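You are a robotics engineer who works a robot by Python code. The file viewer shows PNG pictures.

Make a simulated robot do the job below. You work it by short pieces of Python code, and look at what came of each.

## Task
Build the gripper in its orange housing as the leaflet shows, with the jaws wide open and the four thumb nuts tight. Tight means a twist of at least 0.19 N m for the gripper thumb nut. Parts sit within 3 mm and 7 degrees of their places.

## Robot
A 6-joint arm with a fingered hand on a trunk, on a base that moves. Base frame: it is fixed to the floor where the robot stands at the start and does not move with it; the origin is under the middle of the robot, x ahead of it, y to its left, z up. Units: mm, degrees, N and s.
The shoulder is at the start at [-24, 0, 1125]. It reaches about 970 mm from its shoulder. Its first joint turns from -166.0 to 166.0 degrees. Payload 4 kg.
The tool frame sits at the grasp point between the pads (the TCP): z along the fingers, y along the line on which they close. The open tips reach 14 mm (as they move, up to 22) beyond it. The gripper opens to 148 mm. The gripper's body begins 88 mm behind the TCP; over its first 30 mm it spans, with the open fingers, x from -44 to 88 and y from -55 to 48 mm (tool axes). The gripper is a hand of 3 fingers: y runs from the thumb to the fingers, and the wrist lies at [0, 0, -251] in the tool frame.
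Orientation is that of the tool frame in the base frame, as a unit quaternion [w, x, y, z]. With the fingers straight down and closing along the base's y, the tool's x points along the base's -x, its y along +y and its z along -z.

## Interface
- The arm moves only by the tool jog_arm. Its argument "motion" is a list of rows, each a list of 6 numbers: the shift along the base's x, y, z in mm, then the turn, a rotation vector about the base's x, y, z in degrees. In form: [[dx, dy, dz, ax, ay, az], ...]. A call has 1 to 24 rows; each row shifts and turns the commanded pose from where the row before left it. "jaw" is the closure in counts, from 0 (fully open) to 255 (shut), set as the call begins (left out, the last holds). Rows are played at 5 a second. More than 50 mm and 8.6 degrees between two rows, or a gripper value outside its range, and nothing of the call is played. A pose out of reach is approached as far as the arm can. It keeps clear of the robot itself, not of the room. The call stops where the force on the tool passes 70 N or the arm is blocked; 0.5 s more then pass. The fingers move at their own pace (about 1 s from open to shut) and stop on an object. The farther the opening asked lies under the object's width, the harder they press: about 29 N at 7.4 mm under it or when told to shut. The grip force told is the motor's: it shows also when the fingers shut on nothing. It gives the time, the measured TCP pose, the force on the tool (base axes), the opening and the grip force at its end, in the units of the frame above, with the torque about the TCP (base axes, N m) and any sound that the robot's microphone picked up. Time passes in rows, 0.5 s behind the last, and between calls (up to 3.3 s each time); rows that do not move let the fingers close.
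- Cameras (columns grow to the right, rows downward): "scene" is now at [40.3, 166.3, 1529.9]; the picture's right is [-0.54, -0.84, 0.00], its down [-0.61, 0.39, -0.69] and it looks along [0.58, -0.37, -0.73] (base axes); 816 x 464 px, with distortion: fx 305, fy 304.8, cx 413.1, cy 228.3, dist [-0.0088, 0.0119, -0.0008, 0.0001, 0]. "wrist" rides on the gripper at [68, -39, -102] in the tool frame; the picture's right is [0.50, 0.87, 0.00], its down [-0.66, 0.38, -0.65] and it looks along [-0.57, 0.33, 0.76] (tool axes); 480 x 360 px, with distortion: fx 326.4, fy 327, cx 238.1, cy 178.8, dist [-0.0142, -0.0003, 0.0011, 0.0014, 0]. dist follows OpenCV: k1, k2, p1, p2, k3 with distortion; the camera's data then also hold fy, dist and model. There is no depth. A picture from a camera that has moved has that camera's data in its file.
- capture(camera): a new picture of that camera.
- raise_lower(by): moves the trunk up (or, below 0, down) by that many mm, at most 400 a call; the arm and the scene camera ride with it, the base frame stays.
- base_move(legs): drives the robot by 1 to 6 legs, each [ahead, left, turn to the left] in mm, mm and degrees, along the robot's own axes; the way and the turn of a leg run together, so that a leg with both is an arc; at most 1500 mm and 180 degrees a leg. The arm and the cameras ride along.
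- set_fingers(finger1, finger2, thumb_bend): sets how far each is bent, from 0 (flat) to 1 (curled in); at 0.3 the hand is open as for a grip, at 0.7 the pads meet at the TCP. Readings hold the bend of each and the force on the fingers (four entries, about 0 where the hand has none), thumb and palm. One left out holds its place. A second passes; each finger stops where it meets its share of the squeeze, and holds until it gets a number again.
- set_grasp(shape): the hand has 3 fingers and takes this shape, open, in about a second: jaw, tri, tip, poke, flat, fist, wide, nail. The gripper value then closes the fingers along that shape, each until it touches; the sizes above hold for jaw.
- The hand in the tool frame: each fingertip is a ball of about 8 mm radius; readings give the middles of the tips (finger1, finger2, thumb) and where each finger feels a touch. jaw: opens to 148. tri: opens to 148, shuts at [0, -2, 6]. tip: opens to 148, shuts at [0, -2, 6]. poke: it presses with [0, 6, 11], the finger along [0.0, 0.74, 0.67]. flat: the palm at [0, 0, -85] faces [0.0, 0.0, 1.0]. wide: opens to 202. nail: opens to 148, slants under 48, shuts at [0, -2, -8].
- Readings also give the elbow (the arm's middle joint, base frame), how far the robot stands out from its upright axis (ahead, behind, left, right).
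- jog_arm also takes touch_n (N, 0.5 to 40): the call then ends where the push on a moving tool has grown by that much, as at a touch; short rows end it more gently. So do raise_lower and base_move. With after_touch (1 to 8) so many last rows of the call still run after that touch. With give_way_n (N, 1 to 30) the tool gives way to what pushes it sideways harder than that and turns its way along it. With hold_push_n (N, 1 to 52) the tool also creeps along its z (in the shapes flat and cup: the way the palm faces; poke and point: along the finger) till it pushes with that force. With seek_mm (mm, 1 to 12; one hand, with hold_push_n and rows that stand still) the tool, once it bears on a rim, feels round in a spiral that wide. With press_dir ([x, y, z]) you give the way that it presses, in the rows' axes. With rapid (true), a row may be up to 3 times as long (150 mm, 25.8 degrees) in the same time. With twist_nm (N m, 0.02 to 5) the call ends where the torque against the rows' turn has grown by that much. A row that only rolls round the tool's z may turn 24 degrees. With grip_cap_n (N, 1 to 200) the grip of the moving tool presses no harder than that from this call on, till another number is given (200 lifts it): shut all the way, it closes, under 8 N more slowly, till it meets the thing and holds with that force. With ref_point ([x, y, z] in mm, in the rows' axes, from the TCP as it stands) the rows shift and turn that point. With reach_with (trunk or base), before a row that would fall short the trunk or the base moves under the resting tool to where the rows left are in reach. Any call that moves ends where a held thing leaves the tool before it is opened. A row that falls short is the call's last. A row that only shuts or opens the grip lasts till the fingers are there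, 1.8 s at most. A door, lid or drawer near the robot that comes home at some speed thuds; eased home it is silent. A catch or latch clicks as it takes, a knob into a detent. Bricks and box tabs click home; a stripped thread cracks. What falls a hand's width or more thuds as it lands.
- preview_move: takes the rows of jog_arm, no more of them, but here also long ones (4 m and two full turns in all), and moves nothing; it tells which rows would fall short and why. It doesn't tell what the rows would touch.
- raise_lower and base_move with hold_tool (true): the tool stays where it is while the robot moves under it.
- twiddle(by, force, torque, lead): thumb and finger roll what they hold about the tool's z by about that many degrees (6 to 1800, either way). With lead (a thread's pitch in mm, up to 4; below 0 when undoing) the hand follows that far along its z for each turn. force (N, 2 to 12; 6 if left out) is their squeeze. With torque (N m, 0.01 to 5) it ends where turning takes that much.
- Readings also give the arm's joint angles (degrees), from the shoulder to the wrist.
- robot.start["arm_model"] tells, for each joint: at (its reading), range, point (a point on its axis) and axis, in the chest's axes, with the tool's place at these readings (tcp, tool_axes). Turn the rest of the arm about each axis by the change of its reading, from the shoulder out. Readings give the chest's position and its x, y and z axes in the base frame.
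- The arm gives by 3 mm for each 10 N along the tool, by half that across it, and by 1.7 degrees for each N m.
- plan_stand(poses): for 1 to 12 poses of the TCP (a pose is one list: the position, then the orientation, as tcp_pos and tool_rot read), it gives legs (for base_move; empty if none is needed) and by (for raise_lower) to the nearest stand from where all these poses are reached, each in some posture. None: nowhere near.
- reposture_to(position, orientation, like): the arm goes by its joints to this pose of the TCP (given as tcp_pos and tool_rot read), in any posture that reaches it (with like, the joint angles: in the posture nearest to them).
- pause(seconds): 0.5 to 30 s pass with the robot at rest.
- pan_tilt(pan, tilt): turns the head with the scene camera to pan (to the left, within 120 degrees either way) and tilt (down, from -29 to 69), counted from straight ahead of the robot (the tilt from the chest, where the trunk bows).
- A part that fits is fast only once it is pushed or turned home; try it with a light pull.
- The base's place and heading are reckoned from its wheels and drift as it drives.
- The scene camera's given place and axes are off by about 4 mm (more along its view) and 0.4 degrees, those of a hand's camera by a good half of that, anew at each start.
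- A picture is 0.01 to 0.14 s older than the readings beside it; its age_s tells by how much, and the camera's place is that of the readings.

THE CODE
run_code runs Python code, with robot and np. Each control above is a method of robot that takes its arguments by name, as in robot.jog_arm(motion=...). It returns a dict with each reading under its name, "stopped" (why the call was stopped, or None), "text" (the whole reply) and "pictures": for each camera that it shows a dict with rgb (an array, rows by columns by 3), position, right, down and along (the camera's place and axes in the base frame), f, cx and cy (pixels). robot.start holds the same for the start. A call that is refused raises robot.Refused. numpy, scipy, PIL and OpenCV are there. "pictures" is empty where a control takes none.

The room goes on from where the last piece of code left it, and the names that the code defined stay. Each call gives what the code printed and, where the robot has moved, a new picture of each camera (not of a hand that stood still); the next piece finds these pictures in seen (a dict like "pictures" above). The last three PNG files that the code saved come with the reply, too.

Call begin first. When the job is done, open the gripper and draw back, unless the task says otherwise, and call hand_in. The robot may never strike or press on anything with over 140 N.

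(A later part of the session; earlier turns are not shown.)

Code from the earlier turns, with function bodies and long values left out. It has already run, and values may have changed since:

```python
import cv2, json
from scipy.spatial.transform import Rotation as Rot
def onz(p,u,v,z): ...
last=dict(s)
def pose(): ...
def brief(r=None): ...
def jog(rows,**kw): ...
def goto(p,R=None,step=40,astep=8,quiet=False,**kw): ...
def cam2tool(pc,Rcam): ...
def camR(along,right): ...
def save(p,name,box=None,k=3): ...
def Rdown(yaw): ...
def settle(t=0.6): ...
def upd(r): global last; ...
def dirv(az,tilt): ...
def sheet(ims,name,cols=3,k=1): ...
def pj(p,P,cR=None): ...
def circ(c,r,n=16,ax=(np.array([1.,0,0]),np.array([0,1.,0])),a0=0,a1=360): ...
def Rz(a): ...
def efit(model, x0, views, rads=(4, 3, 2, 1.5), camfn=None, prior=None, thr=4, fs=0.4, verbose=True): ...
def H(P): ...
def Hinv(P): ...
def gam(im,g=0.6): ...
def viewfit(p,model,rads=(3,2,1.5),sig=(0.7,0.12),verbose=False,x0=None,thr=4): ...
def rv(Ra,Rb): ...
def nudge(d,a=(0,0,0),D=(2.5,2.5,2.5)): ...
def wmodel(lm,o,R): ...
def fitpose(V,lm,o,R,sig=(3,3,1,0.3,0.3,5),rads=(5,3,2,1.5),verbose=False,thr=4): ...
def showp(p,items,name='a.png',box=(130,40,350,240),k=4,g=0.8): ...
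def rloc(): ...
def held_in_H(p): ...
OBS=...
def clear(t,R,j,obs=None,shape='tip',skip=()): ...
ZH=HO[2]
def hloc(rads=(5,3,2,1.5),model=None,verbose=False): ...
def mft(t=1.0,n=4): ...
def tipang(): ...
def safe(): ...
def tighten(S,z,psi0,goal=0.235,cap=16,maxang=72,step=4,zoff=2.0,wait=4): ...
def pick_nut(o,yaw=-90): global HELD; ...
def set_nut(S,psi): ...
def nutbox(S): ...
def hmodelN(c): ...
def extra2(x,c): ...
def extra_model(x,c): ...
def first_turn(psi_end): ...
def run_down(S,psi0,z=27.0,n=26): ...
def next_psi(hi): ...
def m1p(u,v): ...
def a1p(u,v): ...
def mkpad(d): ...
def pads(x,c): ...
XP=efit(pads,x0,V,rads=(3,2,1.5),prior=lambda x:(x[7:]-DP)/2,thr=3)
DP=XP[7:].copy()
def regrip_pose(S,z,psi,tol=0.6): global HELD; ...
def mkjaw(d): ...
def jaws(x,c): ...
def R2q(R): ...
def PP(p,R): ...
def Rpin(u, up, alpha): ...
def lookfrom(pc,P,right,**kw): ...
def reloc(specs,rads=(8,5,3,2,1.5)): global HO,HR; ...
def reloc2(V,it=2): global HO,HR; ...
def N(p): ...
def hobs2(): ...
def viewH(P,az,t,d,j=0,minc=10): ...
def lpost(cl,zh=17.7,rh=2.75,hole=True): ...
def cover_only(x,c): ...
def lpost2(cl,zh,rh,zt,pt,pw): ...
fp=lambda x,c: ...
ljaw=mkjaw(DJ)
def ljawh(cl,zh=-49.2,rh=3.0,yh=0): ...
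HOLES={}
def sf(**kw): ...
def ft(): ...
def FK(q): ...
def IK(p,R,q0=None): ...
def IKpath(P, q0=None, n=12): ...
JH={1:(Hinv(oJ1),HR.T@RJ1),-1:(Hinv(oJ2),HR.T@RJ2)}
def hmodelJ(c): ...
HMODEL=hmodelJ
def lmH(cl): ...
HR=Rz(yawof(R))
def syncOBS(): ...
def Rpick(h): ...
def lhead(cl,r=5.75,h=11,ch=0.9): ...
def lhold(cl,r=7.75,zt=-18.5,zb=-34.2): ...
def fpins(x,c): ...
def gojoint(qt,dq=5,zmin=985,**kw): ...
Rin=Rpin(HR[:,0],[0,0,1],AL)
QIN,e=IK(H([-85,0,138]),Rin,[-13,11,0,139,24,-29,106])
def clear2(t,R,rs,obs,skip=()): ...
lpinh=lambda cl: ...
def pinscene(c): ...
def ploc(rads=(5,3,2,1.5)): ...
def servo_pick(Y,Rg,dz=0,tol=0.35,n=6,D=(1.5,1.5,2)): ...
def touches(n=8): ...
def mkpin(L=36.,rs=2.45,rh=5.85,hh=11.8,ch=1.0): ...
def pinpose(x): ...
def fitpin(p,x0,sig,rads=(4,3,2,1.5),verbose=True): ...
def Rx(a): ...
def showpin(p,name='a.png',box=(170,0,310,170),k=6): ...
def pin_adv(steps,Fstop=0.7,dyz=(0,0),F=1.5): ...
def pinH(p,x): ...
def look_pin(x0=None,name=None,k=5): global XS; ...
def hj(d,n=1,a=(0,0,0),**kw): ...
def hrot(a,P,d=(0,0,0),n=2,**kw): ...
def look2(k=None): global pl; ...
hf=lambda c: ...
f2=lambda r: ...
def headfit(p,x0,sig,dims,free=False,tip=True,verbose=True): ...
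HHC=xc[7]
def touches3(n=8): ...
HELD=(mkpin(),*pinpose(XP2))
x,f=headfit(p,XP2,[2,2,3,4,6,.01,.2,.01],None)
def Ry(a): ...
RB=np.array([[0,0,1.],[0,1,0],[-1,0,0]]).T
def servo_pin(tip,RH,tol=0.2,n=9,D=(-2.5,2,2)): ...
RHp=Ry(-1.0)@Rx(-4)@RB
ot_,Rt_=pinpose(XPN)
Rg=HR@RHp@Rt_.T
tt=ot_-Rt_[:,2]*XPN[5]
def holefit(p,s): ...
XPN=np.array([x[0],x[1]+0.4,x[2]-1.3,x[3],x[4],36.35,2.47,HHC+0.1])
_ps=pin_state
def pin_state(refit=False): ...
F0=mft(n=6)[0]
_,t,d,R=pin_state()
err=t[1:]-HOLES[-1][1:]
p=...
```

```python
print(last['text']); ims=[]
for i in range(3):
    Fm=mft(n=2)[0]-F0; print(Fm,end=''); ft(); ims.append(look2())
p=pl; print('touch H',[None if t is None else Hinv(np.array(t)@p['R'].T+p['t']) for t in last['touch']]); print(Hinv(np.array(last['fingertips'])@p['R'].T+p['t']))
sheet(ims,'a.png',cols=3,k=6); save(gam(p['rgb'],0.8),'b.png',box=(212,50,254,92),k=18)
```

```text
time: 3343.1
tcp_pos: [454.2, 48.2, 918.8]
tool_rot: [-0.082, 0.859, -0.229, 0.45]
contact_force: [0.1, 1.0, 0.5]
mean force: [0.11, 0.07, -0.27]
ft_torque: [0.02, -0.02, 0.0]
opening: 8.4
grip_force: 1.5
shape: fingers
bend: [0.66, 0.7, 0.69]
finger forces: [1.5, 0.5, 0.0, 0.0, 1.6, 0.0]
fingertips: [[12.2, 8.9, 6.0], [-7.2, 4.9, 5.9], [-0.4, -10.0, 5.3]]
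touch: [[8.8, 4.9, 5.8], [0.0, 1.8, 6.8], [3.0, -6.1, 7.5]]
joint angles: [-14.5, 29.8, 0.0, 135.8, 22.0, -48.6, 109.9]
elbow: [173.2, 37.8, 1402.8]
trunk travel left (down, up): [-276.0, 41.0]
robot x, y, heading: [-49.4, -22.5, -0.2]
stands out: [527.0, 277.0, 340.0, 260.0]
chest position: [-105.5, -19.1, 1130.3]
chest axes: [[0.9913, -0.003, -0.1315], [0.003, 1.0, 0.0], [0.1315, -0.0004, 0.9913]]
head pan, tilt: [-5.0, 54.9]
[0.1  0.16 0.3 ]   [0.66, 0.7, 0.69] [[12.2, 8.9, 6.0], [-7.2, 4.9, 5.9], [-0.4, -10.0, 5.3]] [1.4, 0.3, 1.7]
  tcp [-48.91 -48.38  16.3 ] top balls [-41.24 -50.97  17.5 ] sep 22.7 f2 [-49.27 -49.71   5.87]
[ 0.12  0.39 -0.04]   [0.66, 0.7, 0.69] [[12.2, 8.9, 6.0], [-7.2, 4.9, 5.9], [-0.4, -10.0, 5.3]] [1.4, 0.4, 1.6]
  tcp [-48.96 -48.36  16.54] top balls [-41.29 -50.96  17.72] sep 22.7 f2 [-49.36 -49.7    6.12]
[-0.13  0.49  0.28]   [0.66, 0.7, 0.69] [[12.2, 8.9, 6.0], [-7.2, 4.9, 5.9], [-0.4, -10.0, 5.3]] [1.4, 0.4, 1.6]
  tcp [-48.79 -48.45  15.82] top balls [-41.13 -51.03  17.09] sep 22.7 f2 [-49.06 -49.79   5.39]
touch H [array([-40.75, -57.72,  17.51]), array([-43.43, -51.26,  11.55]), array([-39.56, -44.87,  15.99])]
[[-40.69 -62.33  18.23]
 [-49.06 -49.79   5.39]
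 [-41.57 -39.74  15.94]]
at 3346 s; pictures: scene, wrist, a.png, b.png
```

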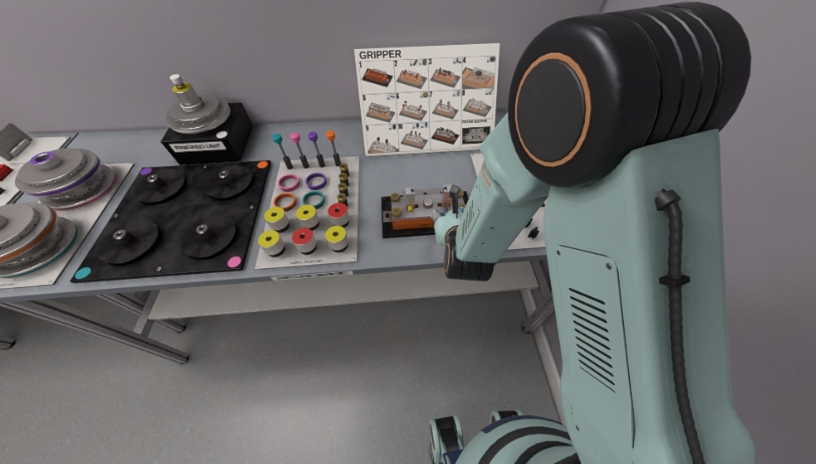

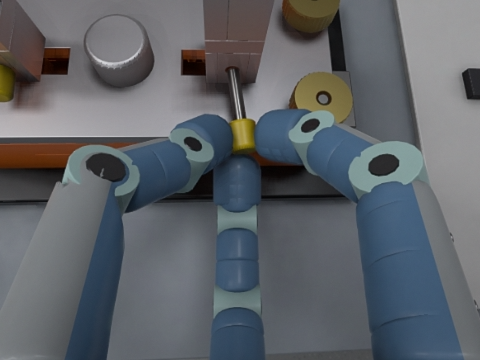

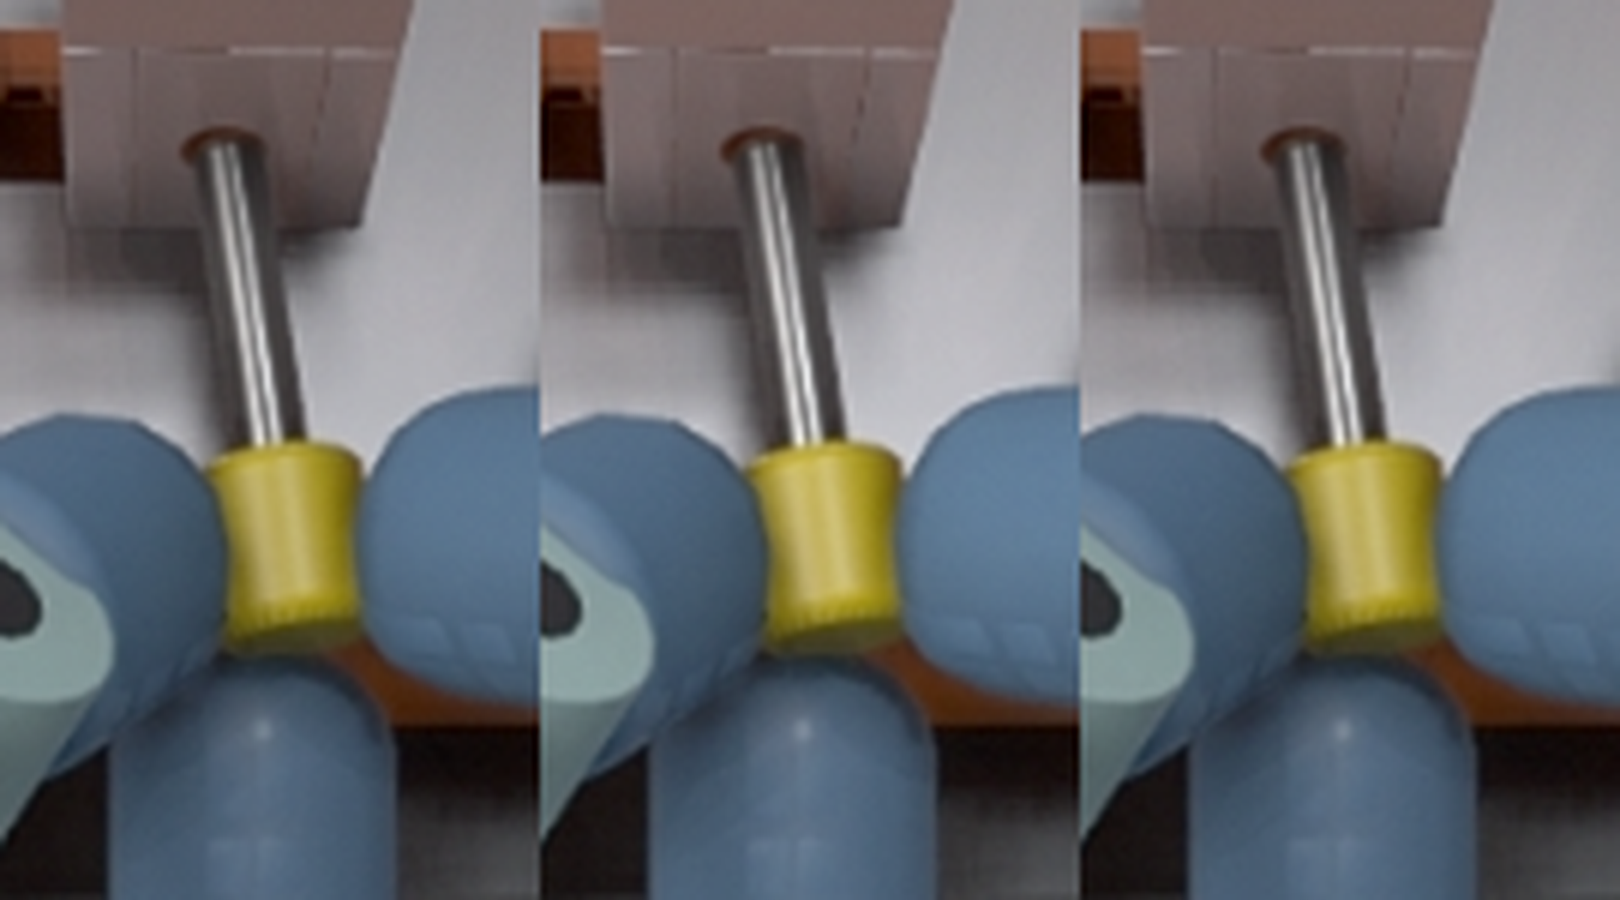

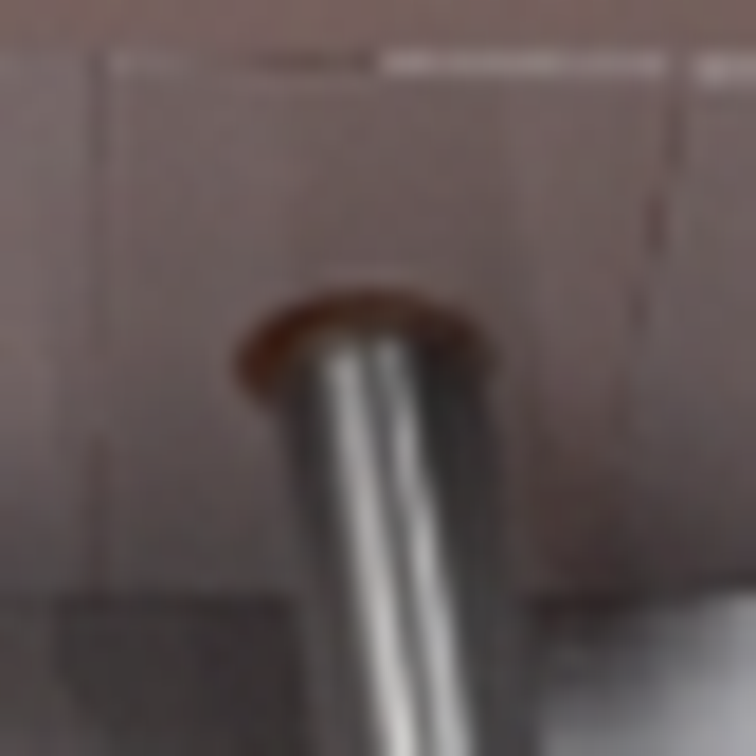

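```python
ims=[]
for d in ([1.5,0.3,0.15],[1.3,0.8,0.3],[1.0,1.2,0.4]):
    hj(d,n=2); Fm=mft(n=2)[0]-F0; print(Fm,end=''); ft(); ims.append(look2())
    if np.linalg.norm(Fm)>2.0: break
sheet(ims,'a.png',cols=3,k=6)
```

```text
>> stopped in row 2: the held thing left the tool; the commanded pose is now the measured one
[ 0.05 -0.09  0.09]   [0.67, 0.7, 0.67] [[12.6, 7.2, 5.6], [-7.2, 4.9, 5.9], [-0.3, -13.0, 6.5]] [0.0, 0.0, 0.0]
  tcp [-47.32 -48.48  16.9 ] top balls [-38.44 -49.15  18.8 ] sep 24.0 f2 [-47.76 -49.83   6.47]
[0.09 0.01 0.29]   [0.67, 0.7, 0.67] [[12.6, 7.2, 5.6], [-7.2, 4.9, 5.9], [-0.3, -13.0, 6.5]] [0.2, 0.0, 0.1]
  tcp [-47.25 -47.44  17.07] top balls [-38.37 -48.12  18.95] sep 24.0 f2 [-47.72 -48.79   6.65]
[-0.28 -0.11  0.23]   [0.67, 0.7, 0.67] [[12.6, 7.2, 5.6], [-7.2, 4.9, 5.9], [-0.3, -13.0, 6.5]] [0.0, 0.2, 0.0]
  tcp [-46.13 -46.57  17.83] top balls [-37.26 -47.24  19.75] sep 24.0 f2 [-46.55 -47.91   7.41]
at 3352 s; pictures: scene, wrist, a.png
```

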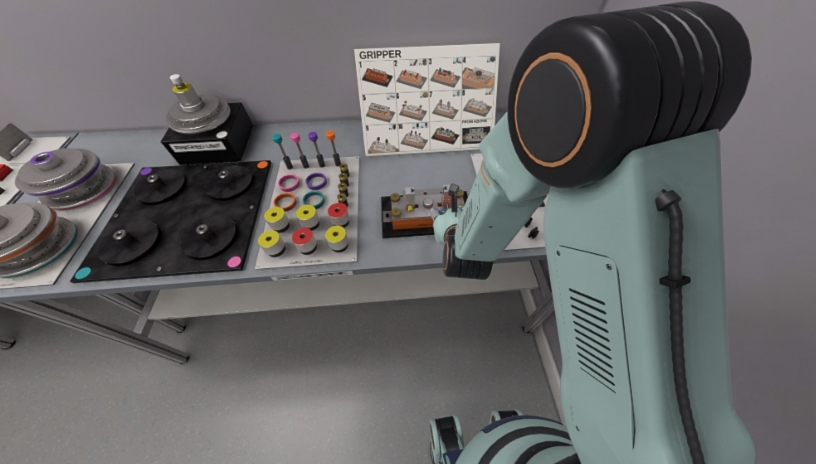

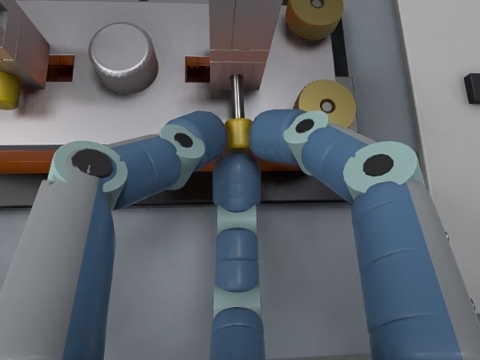

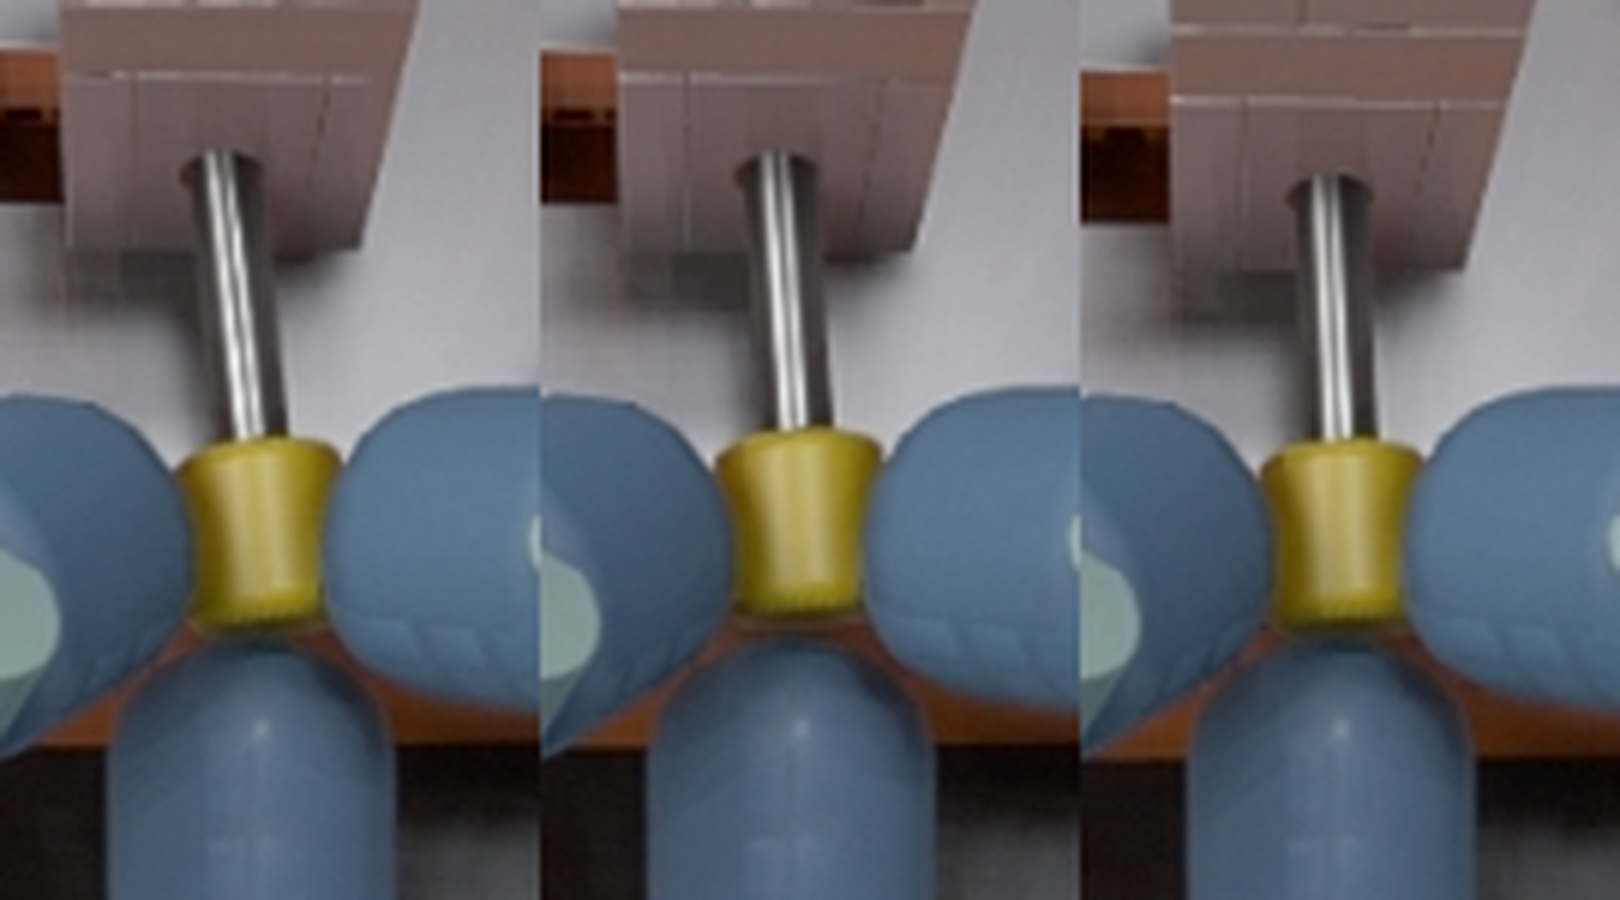

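```python
sf(finger1=0.65,thumb_bend=0.65); settle(); ims=[look2()]
hj([-5,0,0],n=3); settle(); ims.append(look2())
hj([-5,0,9],n=4); sf(finger1=0.58,thumb_bend=0.58,finger2=0.68); settle(1.5); ft()
Rps=HR@Ry(6.5)@Rx(-4)@HR.T@Rin
for B in ([-53,-47.5,14.5],[-45,-47.1,16.5],[-38,-47.1,18.5],[-29,-47.1,19]):
    t=H(B)-Rps@f2(12); print(B,clear2(t,Rps,(31,12,31),hobs2()),Hinv(t))
goto(H([-55,-47.5,15])-Rps@f2(12),Rps,step=3,astep=2,touch_n=2); settle(); HELD=None; ims.append(look2())
p=pl; print('head',Hinv(onz(p,*np.argwhere((cv2.cvtColor(p['rgb'],cv2.COLOR_RGB2HSV)[100:180,205:270,1]>150)&(abs(cv2.cvtColor(p['rgb'],cv2.COLOR_RGB2HSV)[100:180,205:270,0].astype(int)-27)<6)).mean(0)[::-1]+[205,100],ZH+14.3)))
sheet(ims,'a.png',cols=3,k=6)
```

```text
tcp [-46.13 -46.54  18.01] top balls [-35.49 -46.54  21.45] sep 28.6 f2 [-46.58 -47.88   7.59]
  tcp [-50.54 -46.32  17.01] top balls [-39.96 -46.27  20.64] sep 28.6 f2 [-50.81 -47.66   6.58]
   [0.57, 0.68, 0.57] [[29.2, 16.6, 5.6], [-10.4, 5.8, 6.2], [0.5, -32.2, 6.3]] [0.0, 0.0, 0.1]
[-53, -47.5, 14.5] (3.6, 'nut3', 0) [-48.43 -46.59  27.08]
[-45, -47.1, 16.5] (4.5, 'body', 24) [-40.43 -46.19  29.08]
[-38, -47.1, 18.5] (2.7, 'body', 24) [-33.43 -46.19  31.08]
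[-29, -47.1, 19] (3.0, 'body', 24) [-24.43 -46.19  31.58]
t 3360.1 p [452.8  52.6 932. ] z [0.692, -0.043, -0.721] y [-0.359, -0.886, -0.292] F [0.7, -1.0, 0.6] T [0.03, 0.01, 0.03] op 40.6 gf 0.1 stop None
  tcp [-50.6  -45.34  29.04] top balls [-34.41 -45.4   36.42] sep 56.6 f2 [-54.86 -46.    16.33]
head [-34.68 -48.45  14.3 ]
at 3361 s; pictures: scene, wrist, a.png
```

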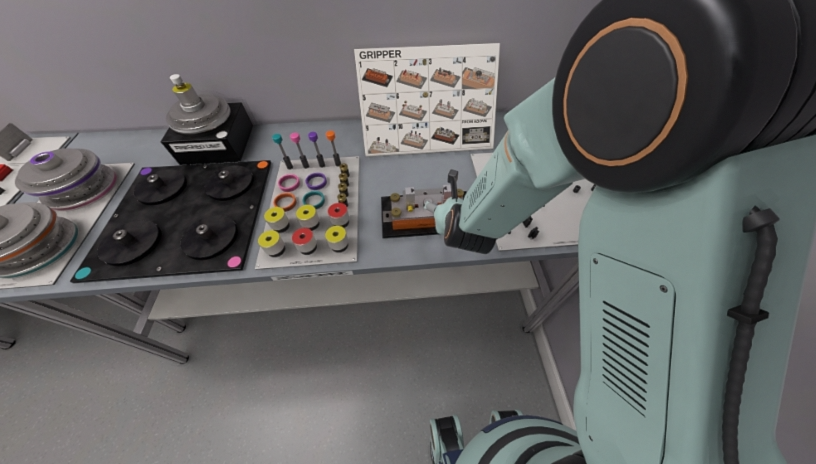

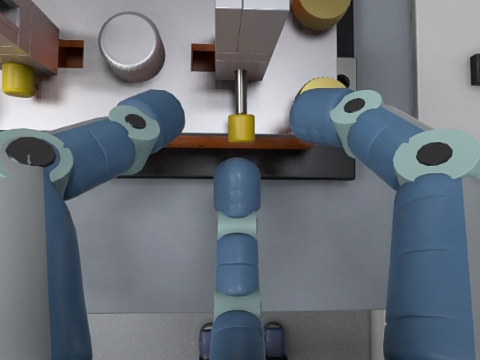

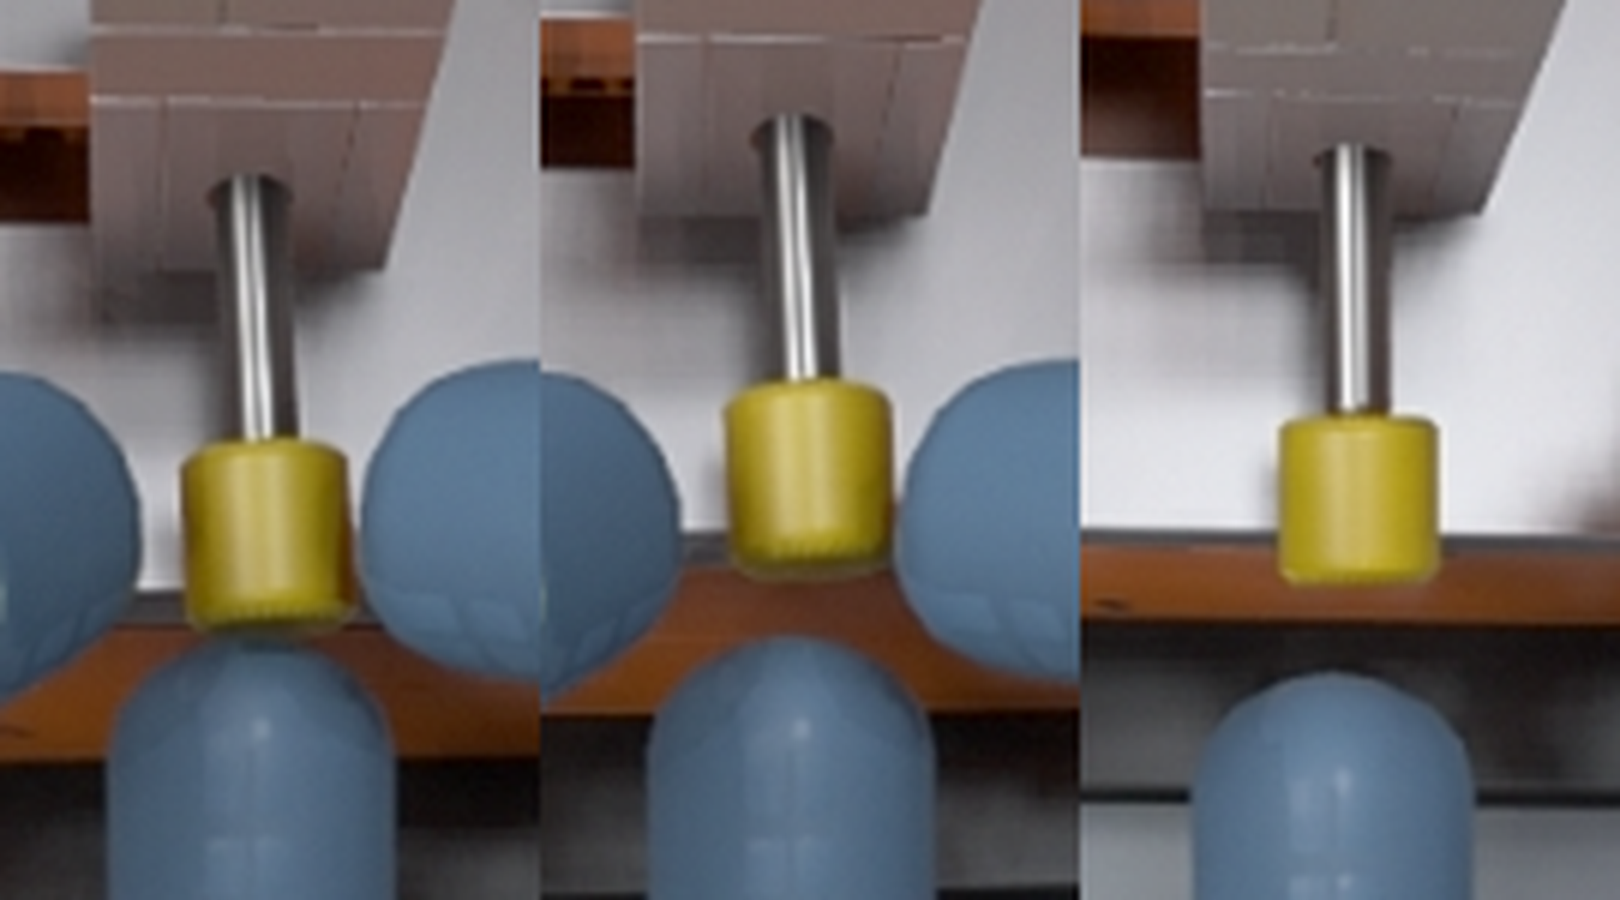

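```python
def ball(): return Hinv(np.array(last['fingertips'])[1]@pl['R'].T+pl['t'])
ims=[]
for xb in [-50,-48.3,-47,-45.7,-44.4,-43,-41.5,-39.5,-37.5,-35.5,-33.5,-31.8,-30.5,-29.4,-28.4,-27.4]:
    B=np.array([xb,np.interp(xb,[-48,-42],[-48.1,-47.1]),np.interp(xb,[-48,-44,-38],[15.2,17.2,19])]); d=B-ball(); d[1:]*=0.7 if xb>-50 else 1
    hj(d,n=2); Fm=mft(n=2)[0]-F0; print(Fm,[last['finger forces'][k] for k in(0,1,4)],end=''); ims.append(look2())
    if np.linalg.norm(Fm)>1.6: break
sheet(ims[-8:],'a.png',cols=4,k=4)
```

```text
[0.18 0.2  0.15] [0.0, 0.0, 0.0]  tcp [-45.12 -47.79  27.87] top balls [-28.93 -47.85  35.27] sep 56.6 f2 [-49.37 -48.45  15.16]
[ 0.11 -0.14  0.14] [0.1, 0.1, 0.0]  tcp [-44.06 -47.95  27.86] top balls [-27.87 -48.02  35.24] sep 56.6 f2 [-48.33 -48.61  15.15]
[-0.13  0.14  0.12] [0.1, 0.0, 0.1]  tcp [-42.43 -47.12  28.39] top balls [-26.23 -47.17  35.78] sep 56.6 f2 [-46.68 -47.78  15.68]
[-0.28 -0.32  0.16] [0.0, 0.2, 0.0]  tcp [-41.54 -47.14  28.34] top balls [-25.35 -47.22  35.72] sep 56.6 f2 [-45.81 -47.79  15.63]
[-0.2  -0.03 -0.01] [0.0, 0.0, 0.1]  tcp [-40.55 -47.21  29.4 ] top balls [-24.36 -47.26  36.79] sep 56.6 f2 [-44.8  -47.86  16.68]
[-0.08  0.1   0.3 ] [0.0, 0.1, 0.1]  tcp [-38.15 -46.79  30.13] top balls [-21.97 -46.87  37.53] sep 56.6 f2 [-42.39 -47.43  17.4 ]
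[ 0.18 -0.1  -0.17] [0.1, 0.0, 0.0]  tcp [-38.13 -46.79  30.1 ] top balls [-21.95 -46.88  37.51] sep 56.6 f2 [-42.37 -47.43  17.38]
[-0.18 -0.05  0.14] [0.1, 0.1, 0.0]  tcp [-35.24 -46.14  31.55] top balls [-19.06 -46.21  38.96] sep 56.6 f2 [-39.48 -46.78  18.82]
[-0.13  0.2  -0.11] [0.1, 0.0, 0.0]  tcp [-33.18 -46.34  31.47] top balls [-16.99 -46.41  38.88] sep 56.6 f2 [-37.42 -46.99  18.75]
[-0.1  -0.04  0.32] [0.0, 0.0, 0.0]  tcp [-31.59 -46.41  31.61] top balls [-15.41 -46.48  39.01] sep 56.6 f2 [-35.84 -47.07  18.89]
[-0.07  0.04 -0.02] [0.0, 0.1, 0.1]  tcp [-28.89 -46.61  31.69] top balls [-12.7  -46.68  39.09] sep 56.6 f2 [-33.13 -47.27  18.97]
[-0.06 -0.09  0.24] [0.0, 0.0, 0.0]  tcp [-27.29 -46.64  31.91] top balls [-11.1  -46.71  39.3 ] sep 56.6 f2 [-31.54 -47.31  19.19]
[ 0.26  0.07 -0.11] [0.1, 0.0, 0.1]  tcp [-26.18 -45.77  31.86] top balls [ -9.98 -45.83  39.24] sep 56.6 f2 [-30.44 -46.42  19.15]
[-0.06 -0.02 -0.01] [0.1, 0.0, 0.1]  tcp [-25.31 -46.89  31.97] top balls [ -9.11 -46.95  39.34] sep 56.6 f2 [-29.58 -47.55  19.26]
[-1.   -0.11 -0.12] [0.1, 1.7, 0.0]  tcp [-23.59 -46.37  31.59] top balls [ -7.33 -46.46  38.83] sep 56.6 f2 [-28.01 -47.72  19.73]
[-1.17  0.06  0.23] [0.0, 2.6, 0.1]  tcp [-24.52 -45.26  31.11] top balls [ -8.27 -45.34  38.37] sep 56.6 f2 [-28.77 -46.86  19.41]
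at 3388 s; pictures: scene, wrist, a.png
```

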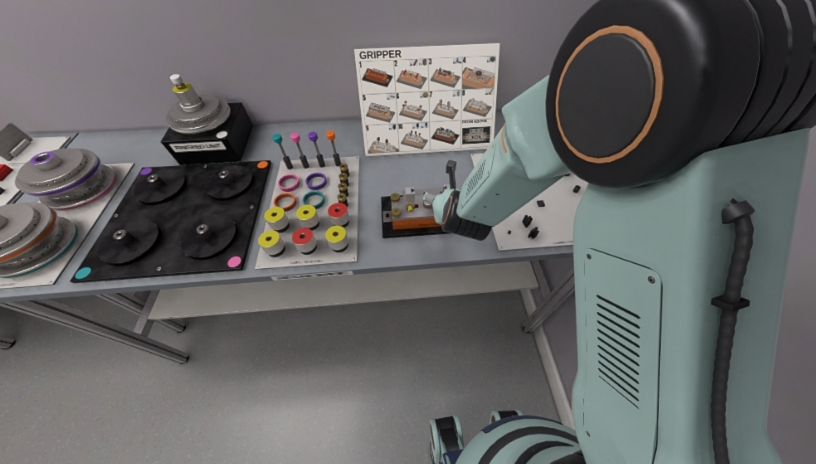

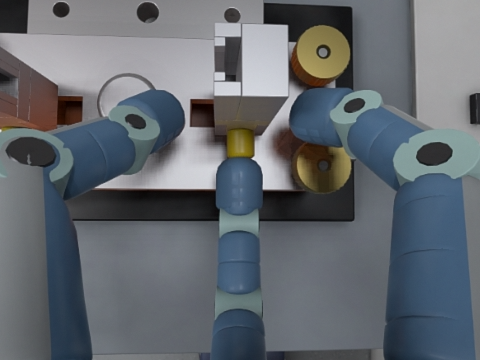

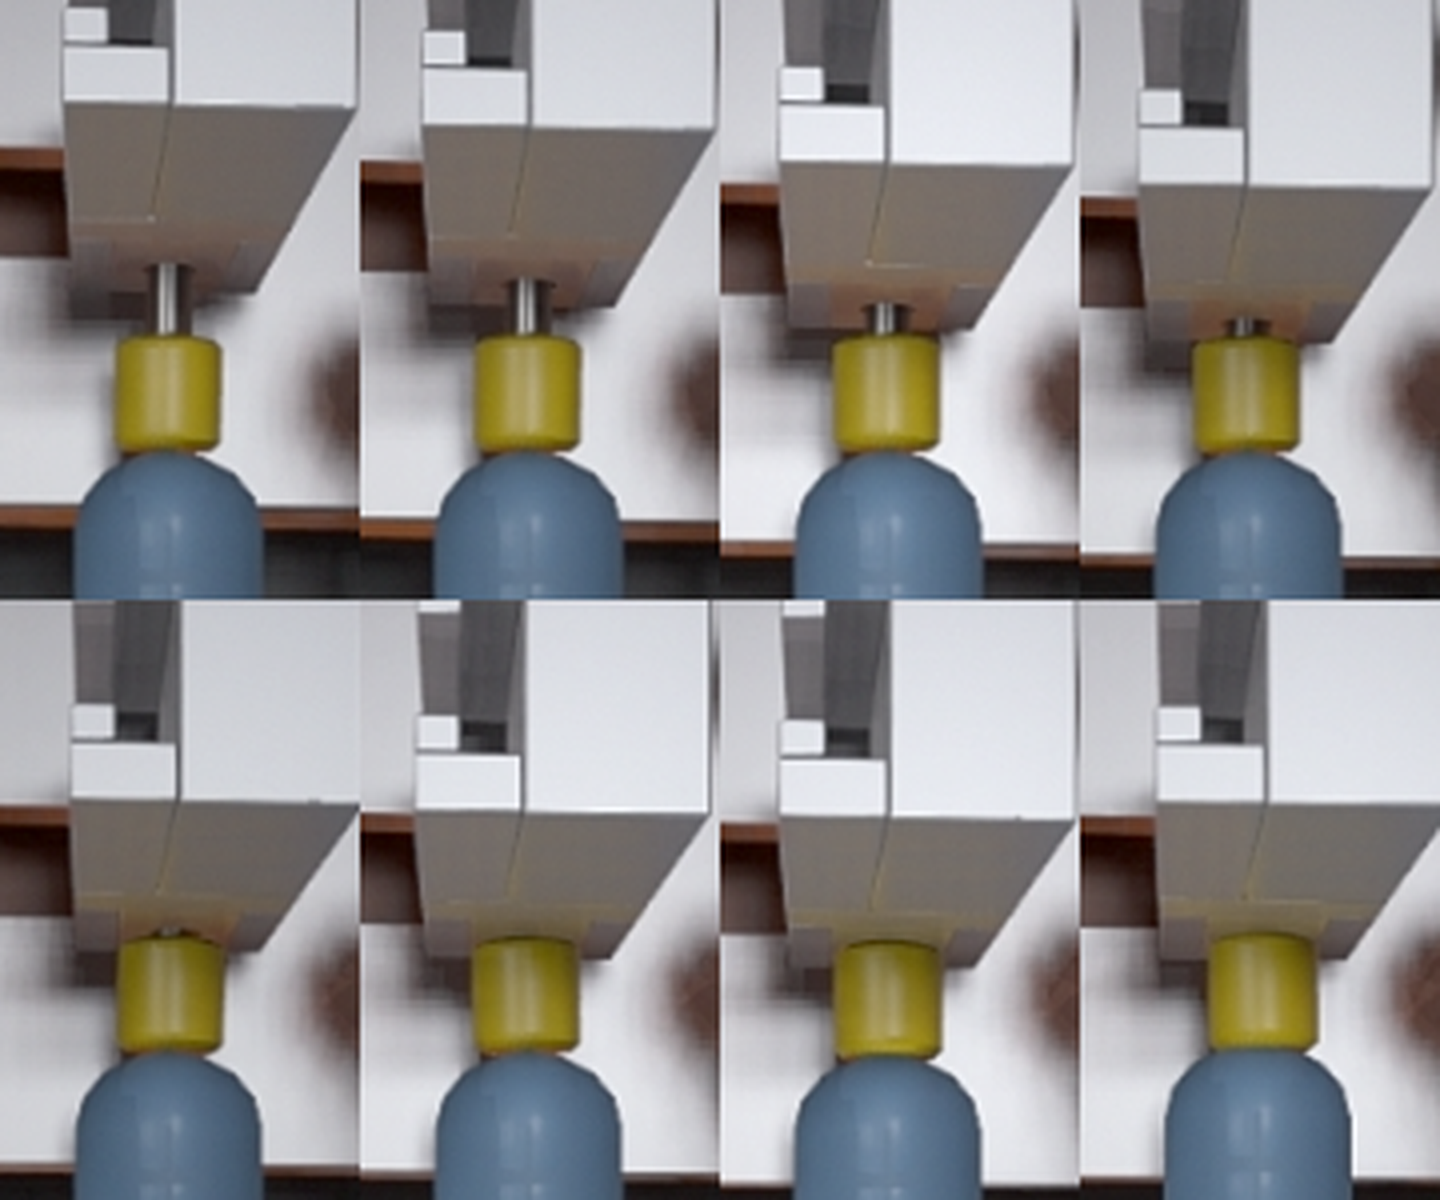

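```python
hj([-6,0,0],n=4); hj([-30,0,8],n=6,touch_n=3); hj([0,0,25],n=3); settle()
goto(FK(QIN)[0]+[0,0,20],Rin,step=20,quiet=True); jog([[0]*6]*3,jaw=150)
q,e=IK(np.array([430,60,1070]),Rdown(-120),[-10,10,0,110,0,52,40]); print(q,e)
r=upd(robot.reposture_to(position=[430,60,1070],orientation=R2q(Rdown(-120)),like=[float(v) for v in q])); brief(); print(last['joint angles'])
jog([[0]*6]*6,jaw=0); settle()
ADD=[([-11,36,8],[12.5,58.5,68]),([-11,-58.5,8],[12.5,-36,68]),([-23,41,13],[-9,53,25]),([-23,-53,13],[-9,-41,25])]
JV=[viewH(*s) for s in [([0,-10,35],-90,20,250),([0,0,30],-140,30,250),([0,0,30],-185,35,250),([0,0,30],-40,35,250),([0,0,25],0,50,250)]]
for it in range(2):
    for s in(1,-1):
        oj,Rj=fitpose(JV,ljaw,H(JH[s][0]),HR@JH[s][1],sig=(2,2,.3,2,2,3),rads=(3,2,1.5),verbose=it); JH[s]=(Hinv(oj),HR.T@Rj)
        if it: print(s,JH[s][0],rv(JH[s][1],Rz(180 if s>0 else 0)),'bottom',JH[s][0]+JH[s][1]@[0,0,-59.7])
    for p in JV: viewfit(p,HMODEL,rads=(2,1.5),sig=(1.5,0.3))
sheet([gam(p['rgb'],0.8)[40:300,80:400] for p in JV],'a.png',cols=3,k=2)
```

```text
[-9.62 17.02  0.   93.87 -1.43 61.67 40.05] 3.410605131648481e-13
t 3397.0 p [ 430.    59.5 1069.8] z [0.001, -0.002, -1.0] y [0.865, -0.501, 0.002] F [0.4, 0.3, 0.6] T [0.01, 0.02, -0.02] op 60.3 gf 0.0 stop None
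[-9.7, 16.9, 0.0, 93.9, -1.3, 61.8, 40.1]
  med|res| [0.14, 0.15, 0.16, 0.13, 0.21] n [69, 95, 99, 99, 86]
1 [ 0.6  46.76 68.07] [-0.06  0.04  0.16] bottom [ 0.56 46.7   8.37]
  med|res| [0.23, 0.15, 0.22, 0.14, 0.29] n [71, 98, 83, 100, 81]
-1 [  0.53 -47.33  67.91] [-0.33  0.06  0.24] bottom [  0.46 -47.67   8.21]
at 3413 s; pictures: scene, wrist, a.png
```

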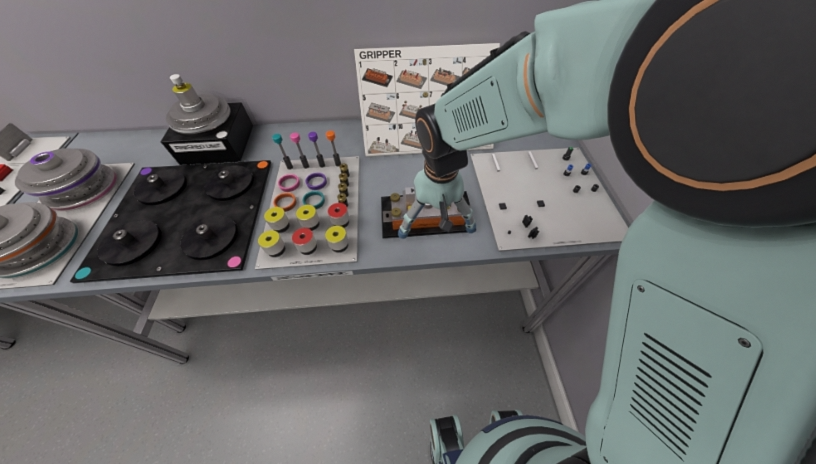

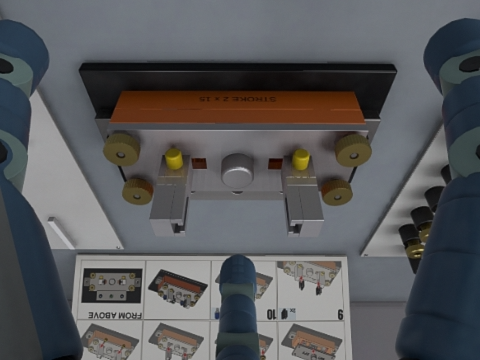

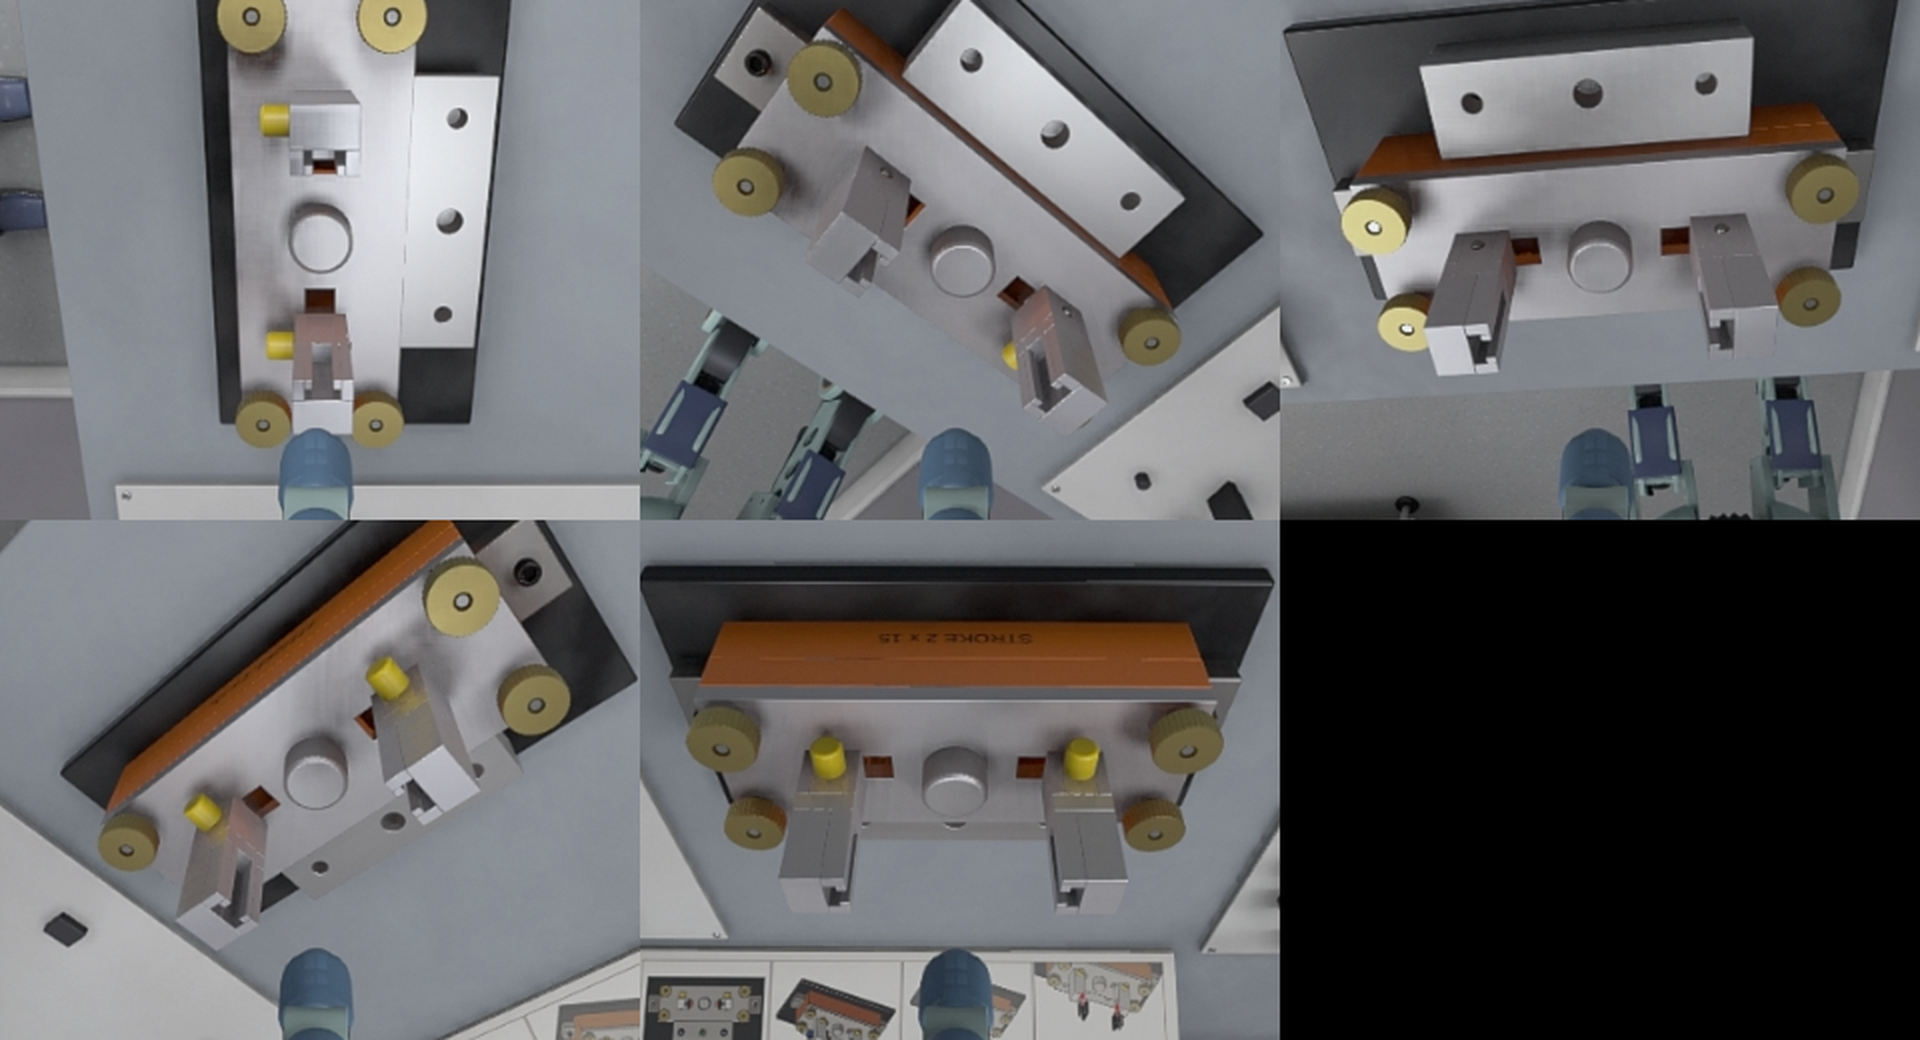

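```python
print(XP,DP); lpad=mkpad(DP)
PD={1:(N([455.8,-163.7,885.75]),Rz(189.85)),2:(N([415.9,-167.8,885.75]),Rz(119.3))}
PM=(PD[1][0]+PD[2][0])/2-[0,0,12]
p0,_=pose(); goto([p0[0],p0[1],1040],None,quiet=True); goto([430,-120,1020],Rdown(-60),quiet=True,jaw=0)
DV=[]
for az,t,d in [(0,45,200),(-60,35,185),(-110,20,190),(-175,40,190),(-215,35,190)]:
    a,r_=dirv(az,t); pt,R=cam2tool(PM-a*d,camR(a,r_)); c1=clear(pt,R,0,OBS,skip=('jaw2','yel1','yel2')); c2=clear(pt,R,0,hobs2()); print(c1,c2); assert c1[0]>8 and c2[0]>8
    goto(pt,R,quiet=True); settle(); DV.append(rloc())
ims=[]
for p in DV:
    u,v=pj(p,PM)[0].astype(int); ims.append(showp(p,[wmodel(lpad,*PD[k]) for k in PD],None,box=(u-65,v-55,u+65,v+55),k=5,g=0.55))
sheet(ims,'a.png',cols=3)
```

```text
[ 455.79 -163.72  189.85  415.94 -167.81  119.29  885.75   21.35    6.12   29.06    6.07    4.28   12.8     3.91] [21.35  6.12 29.06  6.07  4.28 12.8   3.91]
(23.8, 'pad1') (47.5, 'table')
(23.6, 'pad1') (34.6, 'table')
(22.5, 'pad2') (27.3, 'table')
(14.4, 'pad2') (42.1, 'table')
(17.1, 'pad2') (38.7, 'table')
at 3427 s; pictures: scene, wrist, a.png
```

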